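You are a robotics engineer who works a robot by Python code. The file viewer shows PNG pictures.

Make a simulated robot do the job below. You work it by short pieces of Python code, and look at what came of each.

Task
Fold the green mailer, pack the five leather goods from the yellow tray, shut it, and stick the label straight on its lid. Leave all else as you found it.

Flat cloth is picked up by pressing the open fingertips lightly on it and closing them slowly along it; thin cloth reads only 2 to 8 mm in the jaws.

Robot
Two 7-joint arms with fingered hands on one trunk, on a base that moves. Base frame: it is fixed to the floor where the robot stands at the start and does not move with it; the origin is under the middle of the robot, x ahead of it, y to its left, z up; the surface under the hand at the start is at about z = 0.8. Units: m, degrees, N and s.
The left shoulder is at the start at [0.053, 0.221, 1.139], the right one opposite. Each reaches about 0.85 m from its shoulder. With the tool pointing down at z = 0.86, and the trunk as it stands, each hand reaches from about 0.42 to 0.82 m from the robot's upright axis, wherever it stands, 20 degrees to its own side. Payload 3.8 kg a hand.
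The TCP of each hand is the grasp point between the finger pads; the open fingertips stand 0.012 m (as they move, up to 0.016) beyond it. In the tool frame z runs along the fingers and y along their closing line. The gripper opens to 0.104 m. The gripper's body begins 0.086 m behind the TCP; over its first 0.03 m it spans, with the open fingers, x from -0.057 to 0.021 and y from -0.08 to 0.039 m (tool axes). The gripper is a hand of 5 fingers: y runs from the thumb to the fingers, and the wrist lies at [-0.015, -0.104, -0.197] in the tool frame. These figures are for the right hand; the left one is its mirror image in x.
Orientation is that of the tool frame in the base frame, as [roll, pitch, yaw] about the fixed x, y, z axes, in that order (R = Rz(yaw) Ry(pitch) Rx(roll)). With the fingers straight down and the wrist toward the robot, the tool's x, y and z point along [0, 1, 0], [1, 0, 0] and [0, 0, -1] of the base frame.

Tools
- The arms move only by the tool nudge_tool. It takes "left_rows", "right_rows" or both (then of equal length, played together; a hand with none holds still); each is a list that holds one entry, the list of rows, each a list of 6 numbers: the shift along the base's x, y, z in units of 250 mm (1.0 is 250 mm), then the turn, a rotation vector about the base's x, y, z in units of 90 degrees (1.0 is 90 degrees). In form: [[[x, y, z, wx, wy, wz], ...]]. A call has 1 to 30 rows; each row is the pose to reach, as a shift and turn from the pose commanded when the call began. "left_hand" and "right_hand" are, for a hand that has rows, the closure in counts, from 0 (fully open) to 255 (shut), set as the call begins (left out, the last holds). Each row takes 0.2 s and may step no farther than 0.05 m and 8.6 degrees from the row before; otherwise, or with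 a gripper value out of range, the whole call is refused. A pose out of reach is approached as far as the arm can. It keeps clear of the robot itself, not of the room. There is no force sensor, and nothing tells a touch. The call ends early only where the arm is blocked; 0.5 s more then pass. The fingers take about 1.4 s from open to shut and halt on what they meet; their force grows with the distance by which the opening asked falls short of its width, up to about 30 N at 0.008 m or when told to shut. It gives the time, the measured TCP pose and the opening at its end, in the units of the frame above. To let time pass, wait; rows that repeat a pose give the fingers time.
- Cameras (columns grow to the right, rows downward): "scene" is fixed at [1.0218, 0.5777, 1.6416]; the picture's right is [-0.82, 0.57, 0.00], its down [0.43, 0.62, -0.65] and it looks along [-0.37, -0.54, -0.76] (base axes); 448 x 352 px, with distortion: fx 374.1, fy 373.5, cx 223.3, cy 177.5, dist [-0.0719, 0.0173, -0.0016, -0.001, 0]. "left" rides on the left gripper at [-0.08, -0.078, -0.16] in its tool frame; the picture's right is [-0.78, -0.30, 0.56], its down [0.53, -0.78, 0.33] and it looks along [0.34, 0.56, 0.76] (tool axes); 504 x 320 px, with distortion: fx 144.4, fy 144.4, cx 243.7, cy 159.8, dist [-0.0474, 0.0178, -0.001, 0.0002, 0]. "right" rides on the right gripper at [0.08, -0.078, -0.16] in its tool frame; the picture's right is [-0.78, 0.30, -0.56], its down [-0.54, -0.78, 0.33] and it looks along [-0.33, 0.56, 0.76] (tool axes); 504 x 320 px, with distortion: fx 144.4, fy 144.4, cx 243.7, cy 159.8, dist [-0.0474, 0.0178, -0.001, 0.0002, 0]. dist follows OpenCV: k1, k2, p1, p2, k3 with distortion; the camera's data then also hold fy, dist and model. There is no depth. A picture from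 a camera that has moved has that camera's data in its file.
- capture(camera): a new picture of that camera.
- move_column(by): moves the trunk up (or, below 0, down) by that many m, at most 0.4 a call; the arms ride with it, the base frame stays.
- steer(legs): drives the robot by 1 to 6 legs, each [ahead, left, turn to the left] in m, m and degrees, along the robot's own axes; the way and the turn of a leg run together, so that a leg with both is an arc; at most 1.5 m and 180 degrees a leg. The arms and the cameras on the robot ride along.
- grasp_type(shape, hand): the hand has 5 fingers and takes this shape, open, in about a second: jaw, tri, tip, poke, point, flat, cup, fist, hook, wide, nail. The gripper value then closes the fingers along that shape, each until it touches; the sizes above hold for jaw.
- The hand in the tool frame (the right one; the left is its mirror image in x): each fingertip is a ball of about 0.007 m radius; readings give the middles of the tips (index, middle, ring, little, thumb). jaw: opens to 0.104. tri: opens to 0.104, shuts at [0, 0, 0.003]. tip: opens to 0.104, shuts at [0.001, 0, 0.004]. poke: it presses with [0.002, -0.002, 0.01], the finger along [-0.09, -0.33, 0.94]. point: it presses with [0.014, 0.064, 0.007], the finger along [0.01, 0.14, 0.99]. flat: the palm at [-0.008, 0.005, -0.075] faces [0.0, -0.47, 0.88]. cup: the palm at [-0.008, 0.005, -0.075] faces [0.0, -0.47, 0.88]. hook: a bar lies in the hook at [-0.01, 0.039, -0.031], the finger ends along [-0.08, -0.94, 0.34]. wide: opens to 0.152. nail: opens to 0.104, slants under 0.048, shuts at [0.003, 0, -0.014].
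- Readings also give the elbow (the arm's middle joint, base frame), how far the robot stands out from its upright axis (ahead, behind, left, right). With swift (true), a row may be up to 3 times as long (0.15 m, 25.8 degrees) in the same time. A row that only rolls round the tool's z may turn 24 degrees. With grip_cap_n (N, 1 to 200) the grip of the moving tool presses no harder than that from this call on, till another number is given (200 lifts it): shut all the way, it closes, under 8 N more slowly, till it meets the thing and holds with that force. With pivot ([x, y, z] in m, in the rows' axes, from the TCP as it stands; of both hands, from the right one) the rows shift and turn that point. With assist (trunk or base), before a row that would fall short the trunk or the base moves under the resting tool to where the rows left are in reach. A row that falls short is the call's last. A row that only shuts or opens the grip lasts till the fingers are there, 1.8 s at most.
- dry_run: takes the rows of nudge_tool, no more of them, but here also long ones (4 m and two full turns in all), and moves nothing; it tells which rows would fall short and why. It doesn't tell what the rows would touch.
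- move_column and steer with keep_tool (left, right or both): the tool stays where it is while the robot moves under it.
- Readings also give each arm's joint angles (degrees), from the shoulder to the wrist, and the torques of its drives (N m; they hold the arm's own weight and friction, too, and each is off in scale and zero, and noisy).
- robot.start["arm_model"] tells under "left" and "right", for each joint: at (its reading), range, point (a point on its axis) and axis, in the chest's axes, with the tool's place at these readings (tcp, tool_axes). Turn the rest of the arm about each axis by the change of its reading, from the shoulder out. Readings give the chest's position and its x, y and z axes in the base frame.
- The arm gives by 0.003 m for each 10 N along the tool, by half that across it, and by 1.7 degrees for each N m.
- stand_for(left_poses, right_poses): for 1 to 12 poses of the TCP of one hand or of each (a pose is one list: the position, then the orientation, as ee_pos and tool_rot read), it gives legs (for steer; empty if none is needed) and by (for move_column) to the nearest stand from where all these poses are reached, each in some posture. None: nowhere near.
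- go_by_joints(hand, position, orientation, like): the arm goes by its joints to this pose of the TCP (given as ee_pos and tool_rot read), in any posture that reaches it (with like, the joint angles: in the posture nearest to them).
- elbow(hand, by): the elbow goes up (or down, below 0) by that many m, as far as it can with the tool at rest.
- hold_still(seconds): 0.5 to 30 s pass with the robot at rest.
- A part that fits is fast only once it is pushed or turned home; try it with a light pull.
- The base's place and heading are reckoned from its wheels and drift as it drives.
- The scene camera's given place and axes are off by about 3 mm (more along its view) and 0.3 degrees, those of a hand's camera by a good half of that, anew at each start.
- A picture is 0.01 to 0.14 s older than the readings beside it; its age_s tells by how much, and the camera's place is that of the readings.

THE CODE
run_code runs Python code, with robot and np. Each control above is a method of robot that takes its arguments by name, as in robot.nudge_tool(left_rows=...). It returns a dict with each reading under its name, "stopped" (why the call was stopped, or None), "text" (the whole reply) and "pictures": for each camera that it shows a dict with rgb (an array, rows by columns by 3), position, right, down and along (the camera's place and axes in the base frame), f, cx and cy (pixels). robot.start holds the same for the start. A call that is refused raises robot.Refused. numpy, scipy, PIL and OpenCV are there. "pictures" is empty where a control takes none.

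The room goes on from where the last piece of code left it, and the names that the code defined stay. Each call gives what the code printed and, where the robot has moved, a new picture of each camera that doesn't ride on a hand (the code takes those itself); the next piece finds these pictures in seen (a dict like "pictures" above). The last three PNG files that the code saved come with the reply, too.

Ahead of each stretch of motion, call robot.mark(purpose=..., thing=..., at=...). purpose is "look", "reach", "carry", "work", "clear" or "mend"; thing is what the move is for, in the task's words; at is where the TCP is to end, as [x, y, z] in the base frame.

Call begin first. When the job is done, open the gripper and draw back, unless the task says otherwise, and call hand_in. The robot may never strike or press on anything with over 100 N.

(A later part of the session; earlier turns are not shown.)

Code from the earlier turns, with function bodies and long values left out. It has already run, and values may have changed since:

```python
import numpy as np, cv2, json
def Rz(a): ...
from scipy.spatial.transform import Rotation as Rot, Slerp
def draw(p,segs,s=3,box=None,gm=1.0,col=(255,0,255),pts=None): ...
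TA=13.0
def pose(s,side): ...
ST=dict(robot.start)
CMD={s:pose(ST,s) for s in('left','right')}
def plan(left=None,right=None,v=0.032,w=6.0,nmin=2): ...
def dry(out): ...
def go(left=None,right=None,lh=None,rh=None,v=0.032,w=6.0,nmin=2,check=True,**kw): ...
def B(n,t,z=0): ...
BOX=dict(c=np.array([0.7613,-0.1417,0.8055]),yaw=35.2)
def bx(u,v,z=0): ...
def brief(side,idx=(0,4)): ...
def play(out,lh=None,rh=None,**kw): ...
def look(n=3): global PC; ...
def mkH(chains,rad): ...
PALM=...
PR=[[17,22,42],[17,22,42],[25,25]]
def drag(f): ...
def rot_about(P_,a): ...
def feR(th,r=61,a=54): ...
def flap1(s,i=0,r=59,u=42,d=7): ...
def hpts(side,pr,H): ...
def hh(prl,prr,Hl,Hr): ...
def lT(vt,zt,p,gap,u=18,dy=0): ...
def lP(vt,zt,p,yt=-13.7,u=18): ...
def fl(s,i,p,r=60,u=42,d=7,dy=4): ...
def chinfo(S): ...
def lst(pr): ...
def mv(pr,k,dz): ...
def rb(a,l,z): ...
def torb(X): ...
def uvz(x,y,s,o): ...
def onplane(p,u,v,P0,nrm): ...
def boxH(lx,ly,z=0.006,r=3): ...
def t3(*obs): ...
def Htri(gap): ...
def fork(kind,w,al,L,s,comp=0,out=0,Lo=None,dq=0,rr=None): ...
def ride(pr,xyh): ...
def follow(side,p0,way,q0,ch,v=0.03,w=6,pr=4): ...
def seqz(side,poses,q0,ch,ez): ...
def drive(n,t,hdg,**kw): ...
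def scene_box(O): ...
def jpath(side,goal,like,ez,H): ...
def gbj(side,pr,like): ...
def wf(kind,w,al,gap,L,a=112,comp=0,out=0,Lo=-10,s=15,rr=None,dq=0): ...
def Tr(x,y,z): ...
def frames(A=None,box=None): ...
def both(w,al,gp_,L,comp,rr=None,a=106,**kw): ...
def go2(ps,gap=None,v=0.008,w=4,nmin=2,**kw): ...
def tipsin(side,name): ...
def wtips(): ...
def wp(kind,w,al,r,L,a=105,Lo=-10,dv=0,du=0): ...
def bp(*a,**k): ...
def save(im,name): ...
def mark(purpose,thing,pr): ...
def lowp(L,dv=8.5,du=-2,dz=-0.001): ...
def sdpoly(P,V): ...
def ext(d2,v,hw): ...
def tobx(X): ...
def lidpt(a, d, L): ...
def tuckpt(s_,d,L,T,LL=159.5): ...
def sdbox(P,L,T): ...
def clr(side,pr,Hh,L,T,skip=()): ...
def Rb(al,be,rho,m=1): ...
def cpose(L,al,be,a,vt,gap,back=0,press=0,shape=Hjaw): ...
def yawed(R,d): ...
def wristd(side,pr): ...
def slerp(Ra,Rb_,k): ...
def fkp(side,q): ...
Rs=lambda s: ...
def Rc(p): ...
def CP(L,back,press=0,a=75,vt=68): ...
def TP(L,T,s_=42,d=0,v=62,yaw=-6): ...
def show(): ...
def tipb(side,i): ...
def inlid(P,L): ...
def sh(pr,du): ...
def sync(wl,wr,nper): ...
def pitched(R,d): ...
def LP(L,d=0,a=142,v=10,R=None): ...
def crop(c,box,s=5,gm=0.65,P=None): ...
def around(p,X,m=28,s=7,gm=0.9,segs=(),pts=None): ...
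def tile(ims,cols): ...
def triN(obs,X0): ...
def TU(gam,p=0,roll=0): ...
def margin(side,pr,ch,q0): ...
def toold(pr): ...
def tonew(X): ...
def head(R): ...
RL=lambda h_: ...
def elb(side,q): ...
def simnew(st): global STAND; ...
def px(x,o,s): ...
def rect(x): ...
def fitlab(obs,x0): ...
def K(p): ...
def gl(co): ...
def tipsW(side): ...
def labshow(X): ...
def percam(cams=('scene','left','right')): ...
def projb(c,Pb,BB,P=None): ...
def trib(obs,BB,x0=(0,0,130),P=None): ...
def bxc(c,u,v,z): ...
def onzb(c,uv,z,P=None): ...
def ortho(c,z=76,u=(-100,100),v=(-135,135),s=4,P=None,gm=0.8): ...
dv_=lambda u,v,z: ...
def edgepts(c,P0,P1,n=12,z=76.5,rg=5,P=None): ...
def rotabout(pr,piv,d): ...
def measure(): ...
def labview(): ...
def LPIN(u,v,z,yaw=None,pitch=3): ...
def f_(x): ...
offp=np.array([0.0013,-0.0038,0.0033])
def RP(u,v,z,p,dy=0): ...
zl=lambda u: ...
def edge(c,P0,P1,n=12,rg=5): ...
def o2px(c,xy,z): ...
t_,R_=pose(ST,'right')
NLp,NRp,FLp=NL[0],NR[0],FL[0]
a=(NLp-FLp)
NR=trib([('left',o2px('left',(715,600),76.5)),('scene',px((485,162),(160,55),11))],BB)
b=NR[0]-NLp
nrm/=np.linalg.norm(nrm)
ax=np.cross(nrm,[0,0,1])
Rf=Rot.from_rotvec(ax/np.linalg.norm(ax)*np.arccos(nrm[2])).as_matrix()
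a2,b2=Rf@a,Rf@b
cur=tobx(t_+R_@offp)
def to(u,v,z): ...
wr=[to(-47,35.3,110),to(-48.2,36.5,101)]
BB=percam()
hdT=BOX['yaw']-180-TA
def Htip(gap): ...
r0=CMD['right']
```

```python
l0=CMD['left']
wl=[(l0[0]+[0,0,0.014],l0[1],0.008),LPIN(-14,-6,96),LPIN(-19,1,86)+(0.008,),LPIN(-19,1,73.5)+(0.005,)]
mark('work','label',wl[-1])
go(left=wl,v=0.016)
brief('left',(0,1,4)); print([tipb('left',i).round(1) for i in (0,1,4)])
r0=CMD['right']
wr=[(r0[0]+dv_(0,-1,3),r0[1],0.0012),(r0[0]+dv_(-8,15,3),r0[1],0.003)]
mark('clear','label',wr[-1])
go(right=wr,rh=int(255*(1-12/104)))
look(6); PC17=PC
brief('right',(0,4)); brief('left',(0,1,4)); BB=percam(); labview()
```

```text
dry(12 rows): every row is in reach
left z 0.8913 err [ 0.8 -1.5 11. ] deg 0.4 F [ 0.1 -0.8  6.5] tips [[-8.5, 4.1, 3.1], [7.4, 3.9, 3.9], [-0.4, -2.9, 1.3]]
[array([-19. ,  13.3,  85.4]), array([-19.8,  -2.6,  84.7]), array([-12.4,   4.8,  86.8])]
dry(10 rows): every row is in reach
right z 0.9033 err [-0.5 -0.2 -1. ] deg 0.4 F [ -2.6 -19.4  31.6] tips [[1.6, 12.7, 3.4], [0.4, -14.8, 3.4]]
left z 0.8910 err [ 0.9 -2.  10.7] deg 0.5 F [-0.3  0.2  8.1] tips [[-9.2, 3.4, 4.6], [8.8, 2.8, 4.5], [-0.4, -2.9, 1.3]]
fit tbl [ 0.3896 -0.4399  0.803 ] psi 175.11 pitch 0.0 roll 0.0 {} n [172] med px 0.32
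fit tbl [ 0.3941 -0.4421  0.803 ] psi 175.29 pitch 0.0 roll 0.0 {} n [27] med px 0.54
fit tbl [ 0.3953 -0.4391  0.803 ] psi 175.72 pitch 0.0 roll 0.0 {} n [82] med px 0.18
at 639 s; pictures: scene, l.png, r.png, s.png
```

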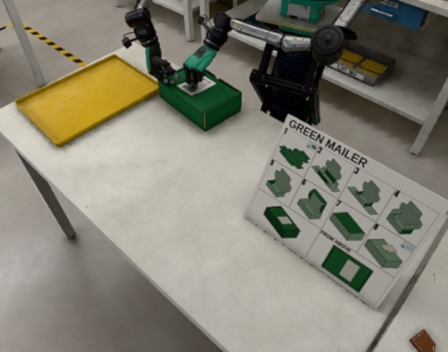

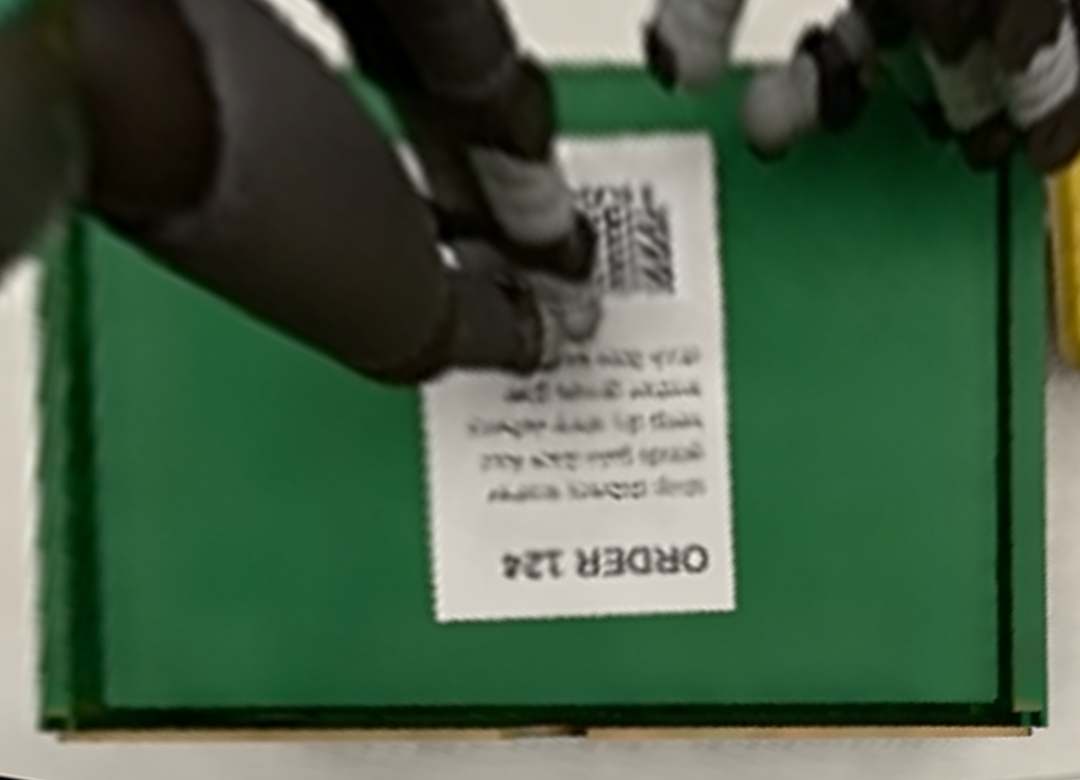

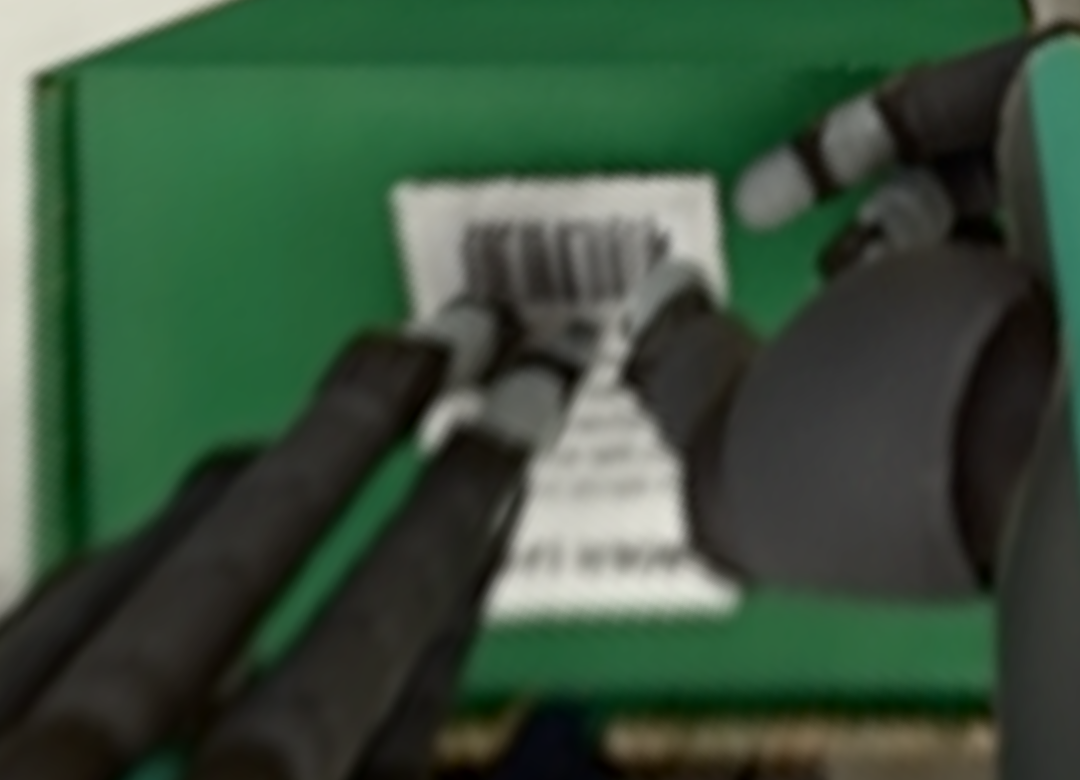

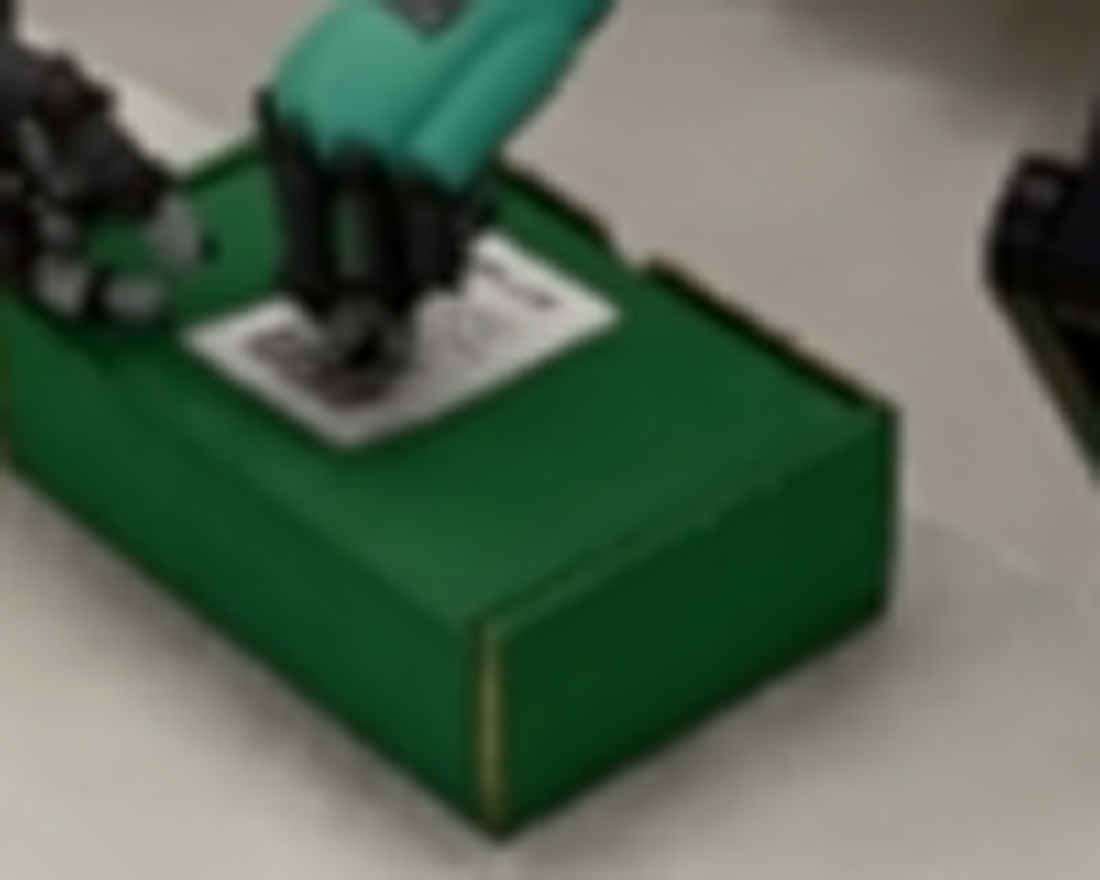

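```python
BB['left']=dict(BB['left'],c=B(0.3933,-0.4409,0.803),yaw=175.66+TA)
r0=CMD['right']
Rback=Rz(-22)@r0[1]
wr=[(r0[0]+dv_(-4,35,35),r0[1]),(bx(5,190,185),Rback)]
o_r=plan(None,wr,0.022,5,2)
dabs=[(-52,-15.5),(-52,29.5),(-18,31),(14,32),(43,33),(43,-12),(14,-13),(-18,-14)]
def dabrows(cur,dabs):
    rows=[]
    for u,v in dabs:
        zc=84.5-0.025*(u+19); zp=zc-(8 if u<30 else 6.5); hi=zc+(10 if u<-40 else 7); c=np.array(cur); n=np.array([u,v])
        rows+=[LPIN(*c,zc),LPIN(*c,hi),LPIN(*(c+n)/2,hi+1),LPIN(*n,hi),LPIN(*n,zc),LPIN(*n,zp),LPIN(*n,zp)]; cur=(u,v)
    return rows
rows=dabrows((-19,1),dabs)
k=len(o_r['right']); print(k,[hh(a,b,Htri(0),Htip(12))[0] for a,b in zip(rows,o_r['right']+[o_r['right'][-1]]*20)][:16],[min(clr('right',b,Htip(60),90.8,90).values())[0] for b in o_r['right']])
o1={'left':rows[:28],'right':o_r['right']+[o_r['right'][-1]]*(28-k)}
if dry(o1) and dry({'left':rows}):
    mark('work','label',rows[-1])
    play(o1); brief('left',(0,1,4))
    play({'left':rows[28:]}); brief('left',(0,1,4))
    look(6); PC18=PC; BB=percam(); labview()
```

```text
10 [np.float64(31.8), np.float64(44.4), np.float64(63.2), np.float64(86.7), np.float64(98.6), np.float64(93.8), np.float64(92.1), np.float64(96.0), np.float64(103.7), np.float64(88.4), np.float64(70.2), np.float64(65.1), np.float64(61.2), np.float64(61.2), np.float64(64.7), np.float64(68.2)] [-11.2, 3.7, 15.9, 26.5, 37.3, 50.8, 65.2, 79.5, 93.6, 100.4]
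dry(28 rows): every row is in reach
dry(56 rows): every row is in reach
left z 0.8913 err [1.  0.3 8.8] deg 0.3 F [-1.7  1.4 14.7] tips [[-9.2, 3.4, 4.6], [8.8, 2.8, 4.5], [-0.4, -2.9, 1.3]]
left z 0.8912 err [ 0.7 -0.2  7.9] deg 0.4 F [ 1.9  0.  12.4] tips [[-9.2, 3.4, 4.6], [9.3, 2.4, 4.1], [-0.4, -2.9, 1.3]]
fit tbl [ 0.3894 -0.4408  0.803 ] psi 175.04 pitch 0.0 roll 0.0 {} n [205] med px 0.33
fit tbl [ 0.3936 -0.4419  0.803 ] psi 175.58 pitch 0.0 roll 0.0 {} n [47] med px 0.18
fit tbl [ 0.3961 -0.4404  0.803 ] psi 175.50 pitch 0.0 roll 0.0 {} n [172] med px 0.35
at 650 s; pictures: scene, l.png, r.png, s.png
```

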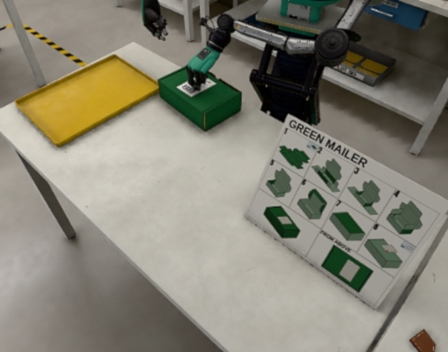

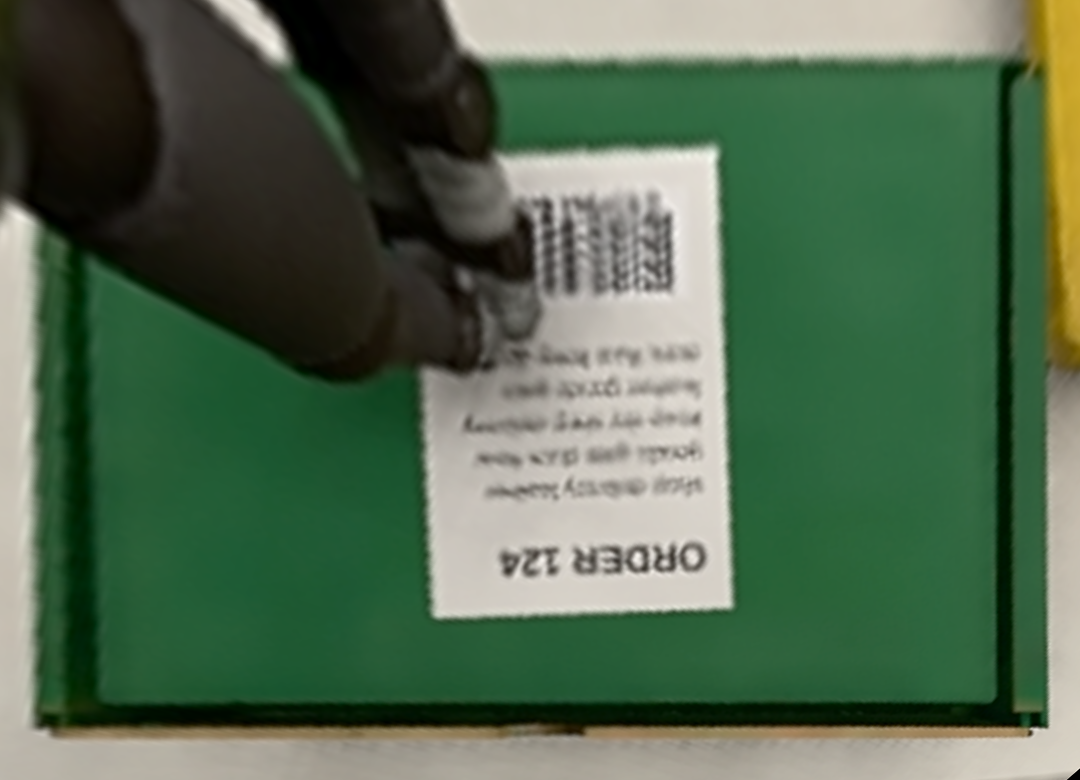

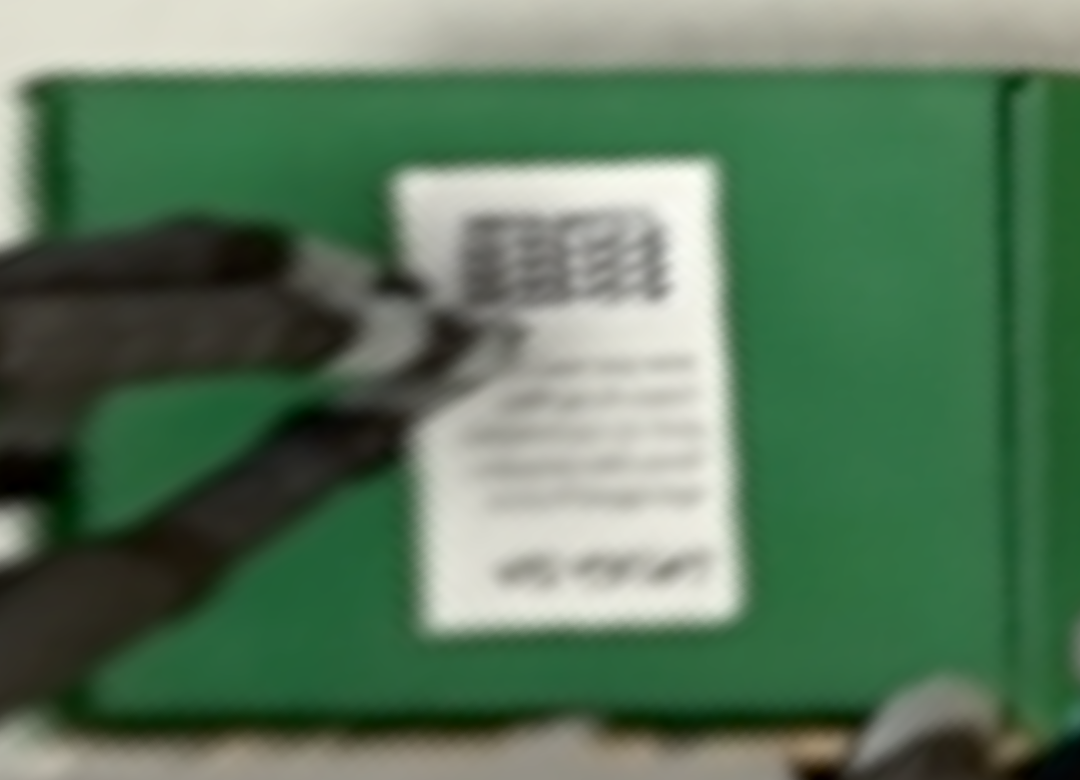

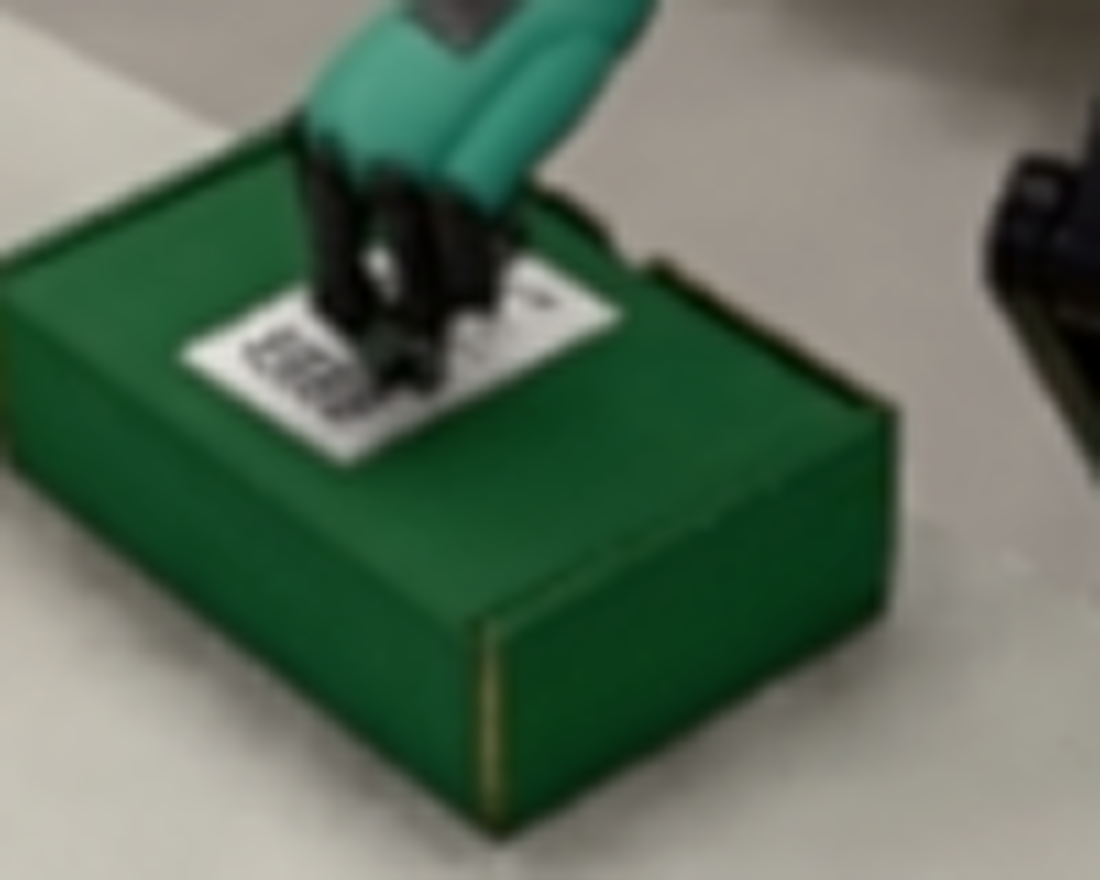

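```python
l0=CMD['left']; r0=CMD['right']
wl=[(bx(25,-165,215),Rz(-25)@l0[1])]; wr=[(r0[0]+dv_(5,45,35),r0[1])]
mark('clear','label',wl[-1])
play({'left':[(l0[0]+[0,0,z],l0[1]) for z in (0.008,0.022)]})
go(left=[(CMD['left'][0]+dv_(4,-15,40),l0[1])]+wl,right=wr,lh=0,rh=0,v=0.028,nmin=8)
look(8); PCend=PC; BB=percam(); labview()
print(ST['left_finger_gap'],ST['right_finger_gap'],min(clr('left',pose(ST,'left'),Htri(104),91,90).values()),min(clr('right',pose(ST,'right'),Htip(104),91,90).values()))
for c in ('left','right','scene'):
    edge(c,(54.4,-22),(52.6,43),rg=5); edge(c,(48,-27.5),(-54,-31),rg=5); edge(c,(46,48),(-56,44.5),rg=5); edge(c,(-60,-25),(-62.5,39),rg=5)
```

```text
dry(9 rows): every row is in reach
fit tbl [ 0.3885 -0.4431  0.803 ] psi 175.05 pitch 0.0 roll 0.0 {} n [205] med px 0.56
fit tbl [ 0.3915 -0.4409  0.803 ] psi 175.68 pitch 0.0 roll 0.0 {} n [170] med px 0.14
fit tbl [ 0.396  -0.4408  0.803 ] psi 175.55 pitch 0.0 roll 0.0 {} n [234] med px 0.49
0.1029 0.0971 (130.6, 'i3.0') (155.9, 'i3.0')
left short [[54.4, -22.0], [52.5, 43.0]] ccw 1.64 res 0.24
left long [[48.0, -28.3], [-54.0, -30.6]] ccw 1.56 res 0.41
left long [[46.0, 47.8], [-56.0, 45.0]] ccw 1.52 res 0.68
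left short [[-59.9, -25.0], [-62.5, 39.0]] ccw 2.11 res 0.43
right short [[56.9, -21.9], [54.6, 43.1]] ccw 1.86 res 0.15
right long [[48.0, -28.9], [-53.9, -33.7]] ccw 2.60 res 0.54
right long [[46.0, 49.1], [-56.0, 43.7]] ccw 2.94 res 0.44
right short [[-58.1, -24.9], [-60.4, 39.1]] ccw 1.95 res 0.22
scene short [[52.4, -22.1], [52.0, 43.0]] ccw 1.05 res 0.95
scene long [[48.1, -30.9], [-53.9, -33.1]] ccw 1.14 res 0.59
scene long [[46.1, 46.4], [-56.0, 43.9]] ccw 1.51 res 0.79
scene short [[-59.7, -25.0], [-62.4, 39.0]] ccw 2.11 res 0.45
at 657 s; pictures: scene, l.png, r.png, s.png
```

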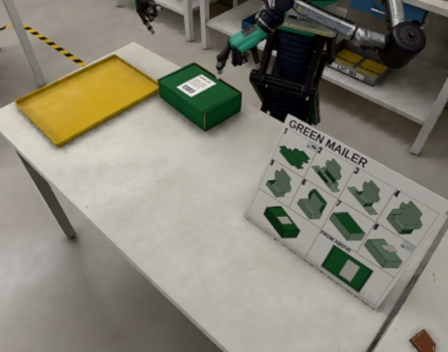

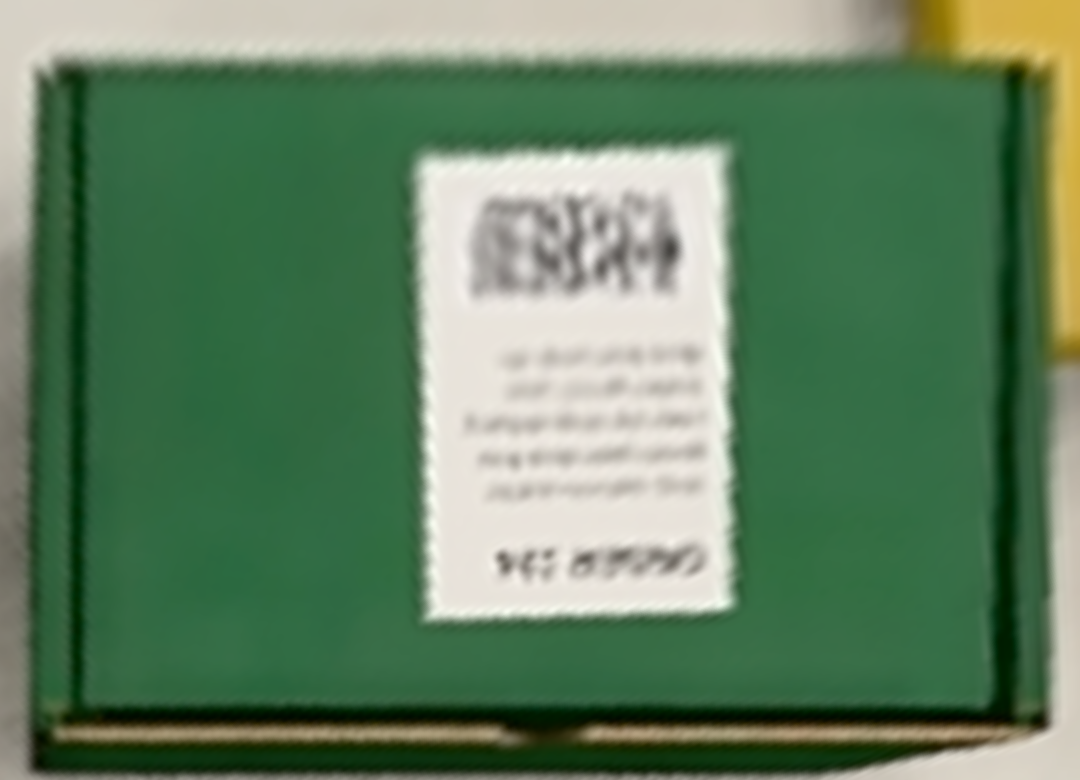

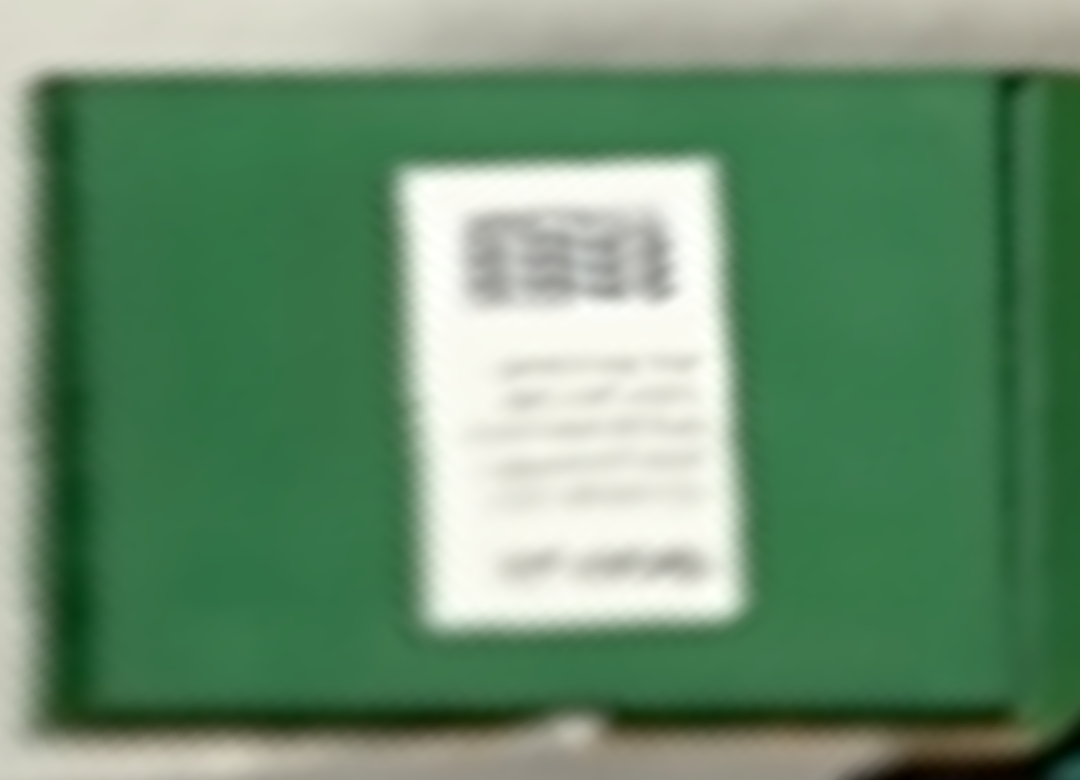

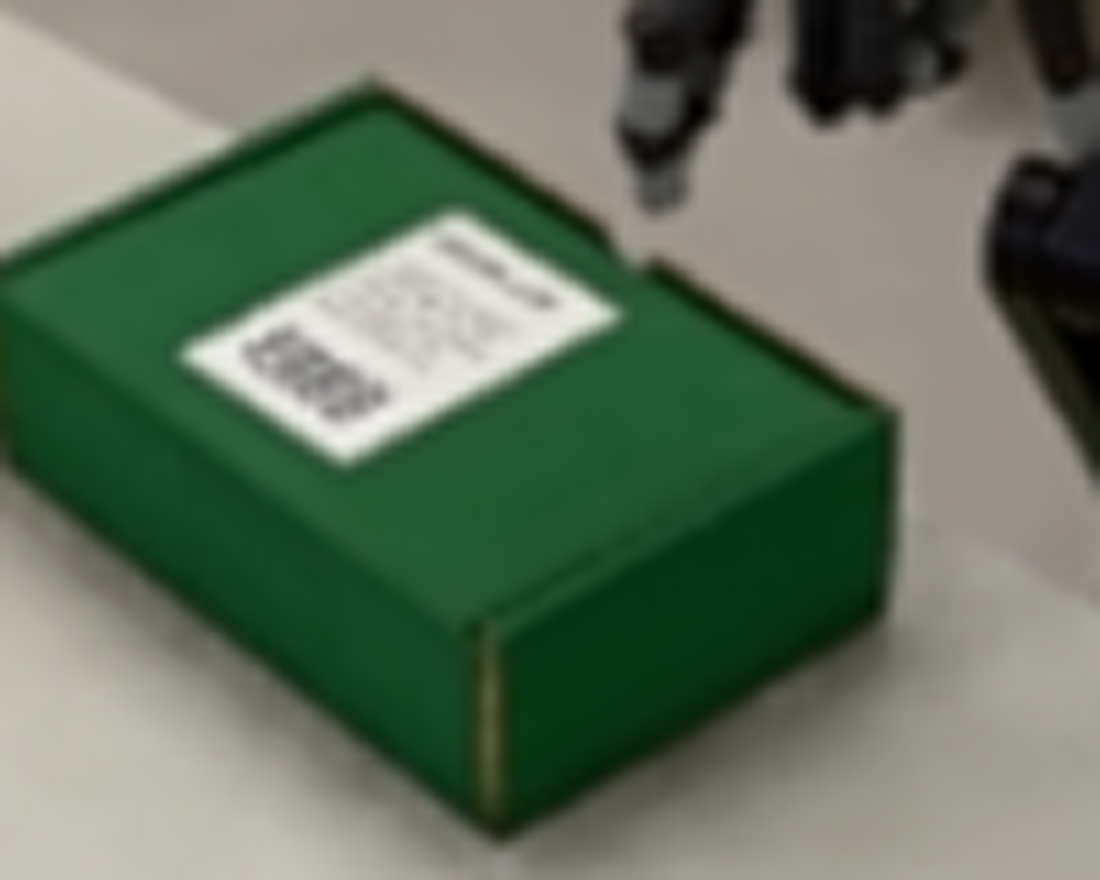

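```python
a=robot.start['pictures']['scene']['rgb']; b=PCend['scene']['rgb']
up=lambda x:cv2.resize(np.ascontiguousarray(x).astype(np.uint8),None,fx=2,fy=2,interpolation=cv2.INTER_CUBIC)
save(np.vstack([np.hstack([up(a),up(b)]),np.hstack([up(a//2+b.astype(np.uint8)//2),up(np.clip(np.abs(a.astype(int)-b)*3,0,255))])]),'s.png')
save(draw(PCend['left'],[],2.5,None,0.85),'l.png'); save(draw(PCend['right'],[np.array([B(0.2925,-0.046,0.874),B(0.397,-0.050,0.874)])],2.5,None,0.85),'r.png')
```

```text
at 657 s; pictures: s.png, l.png, r.png
```

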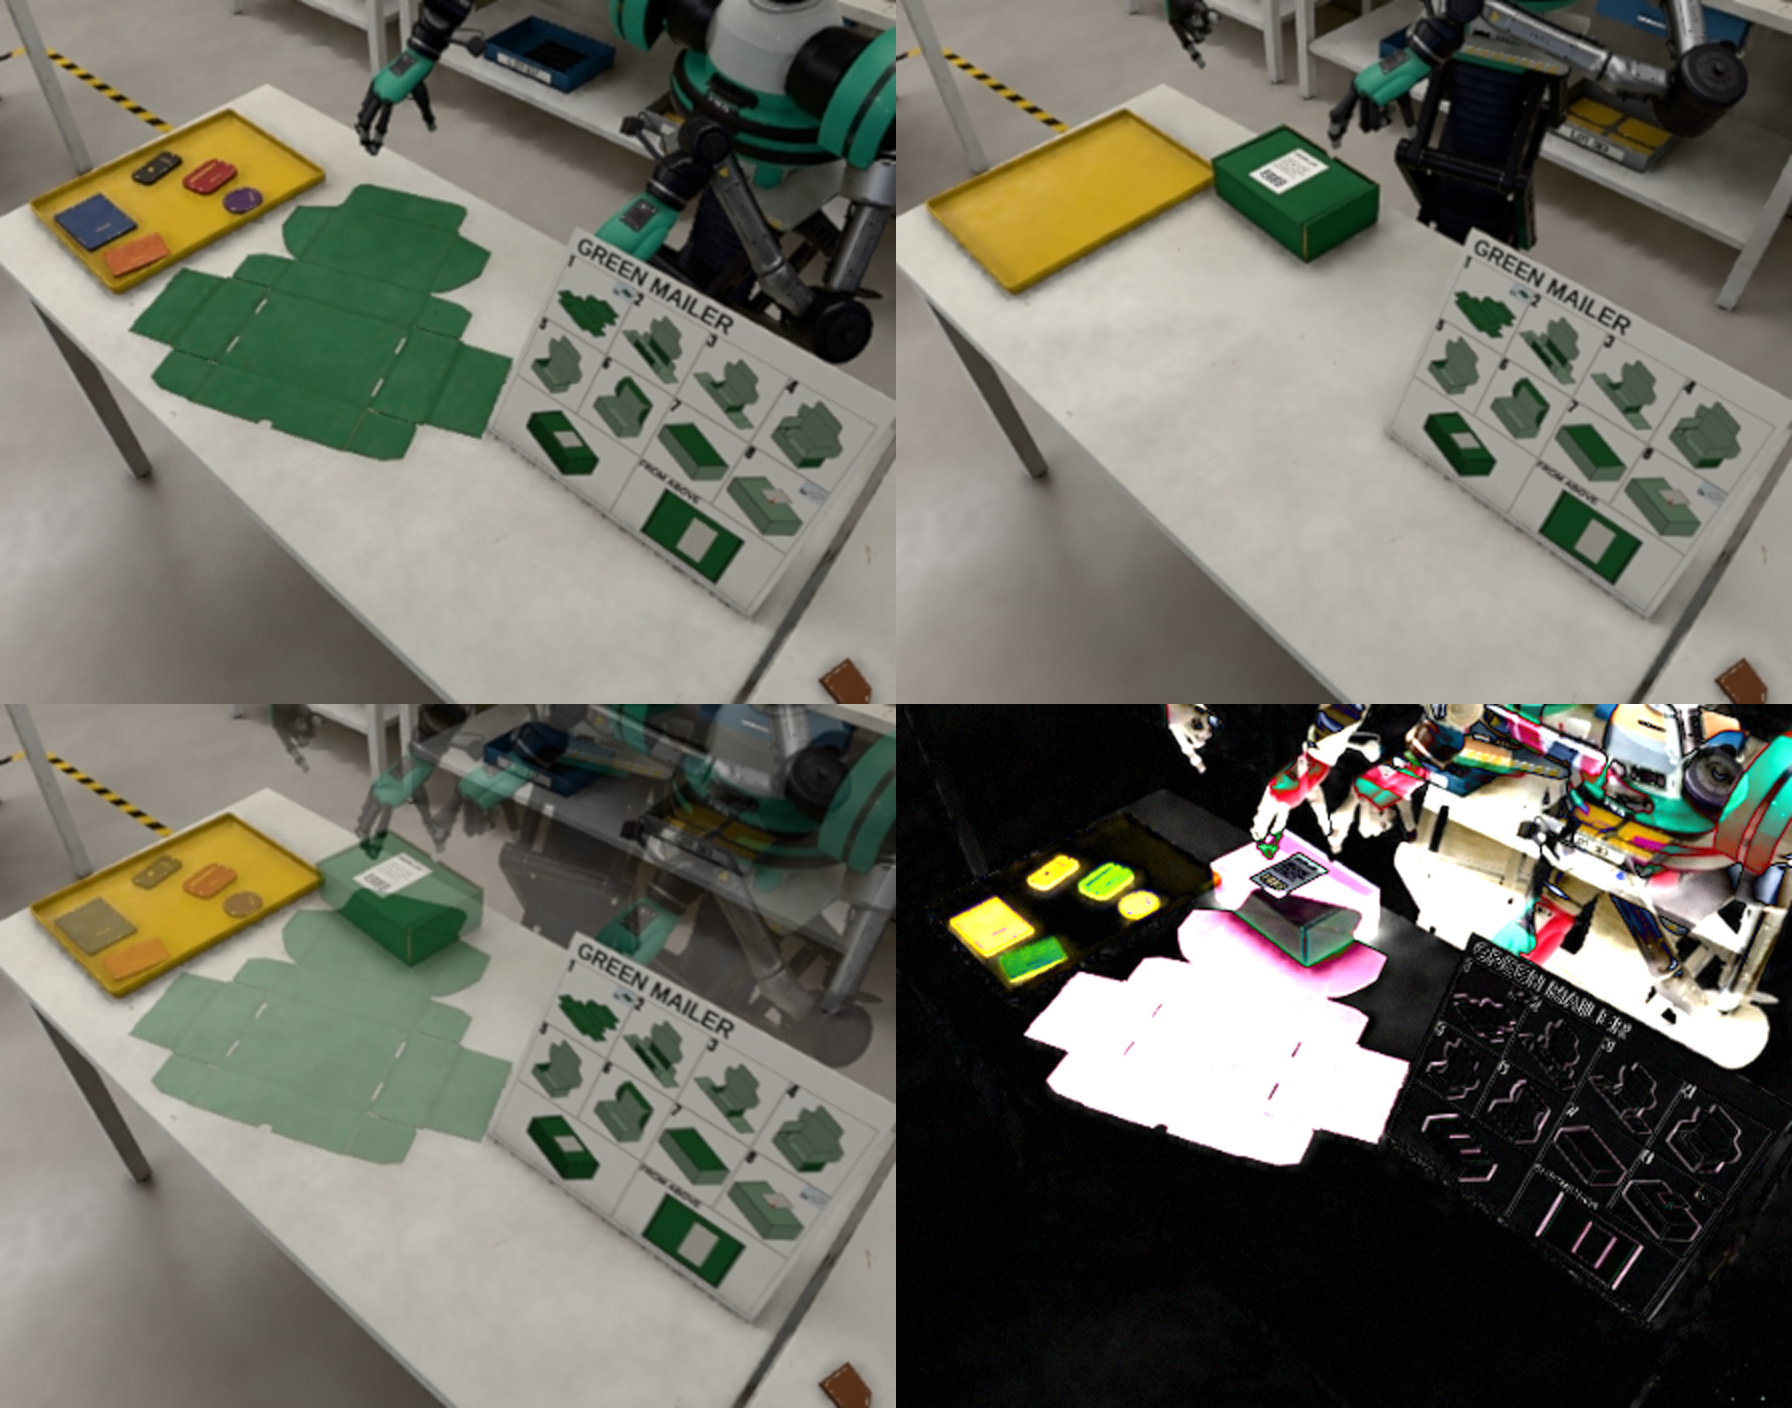

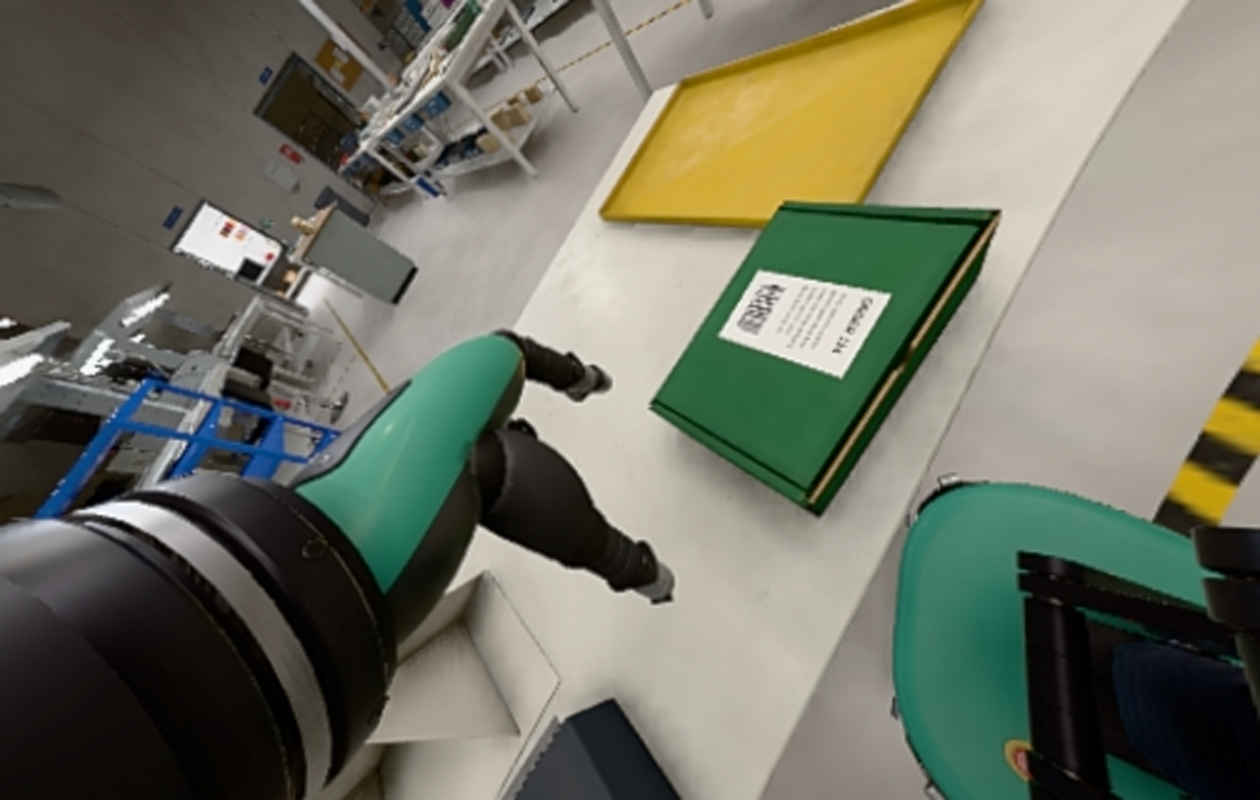

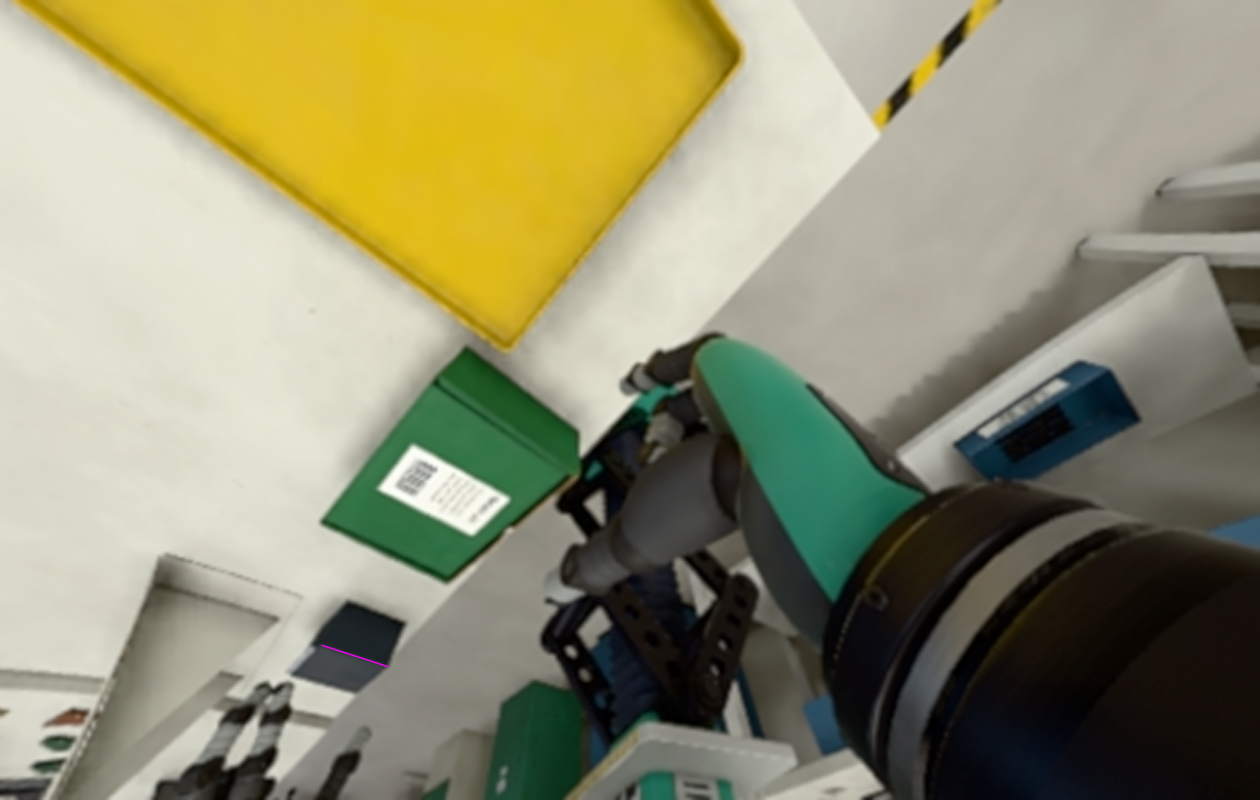

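Request:
hand_in()

```text
Handed in.
```

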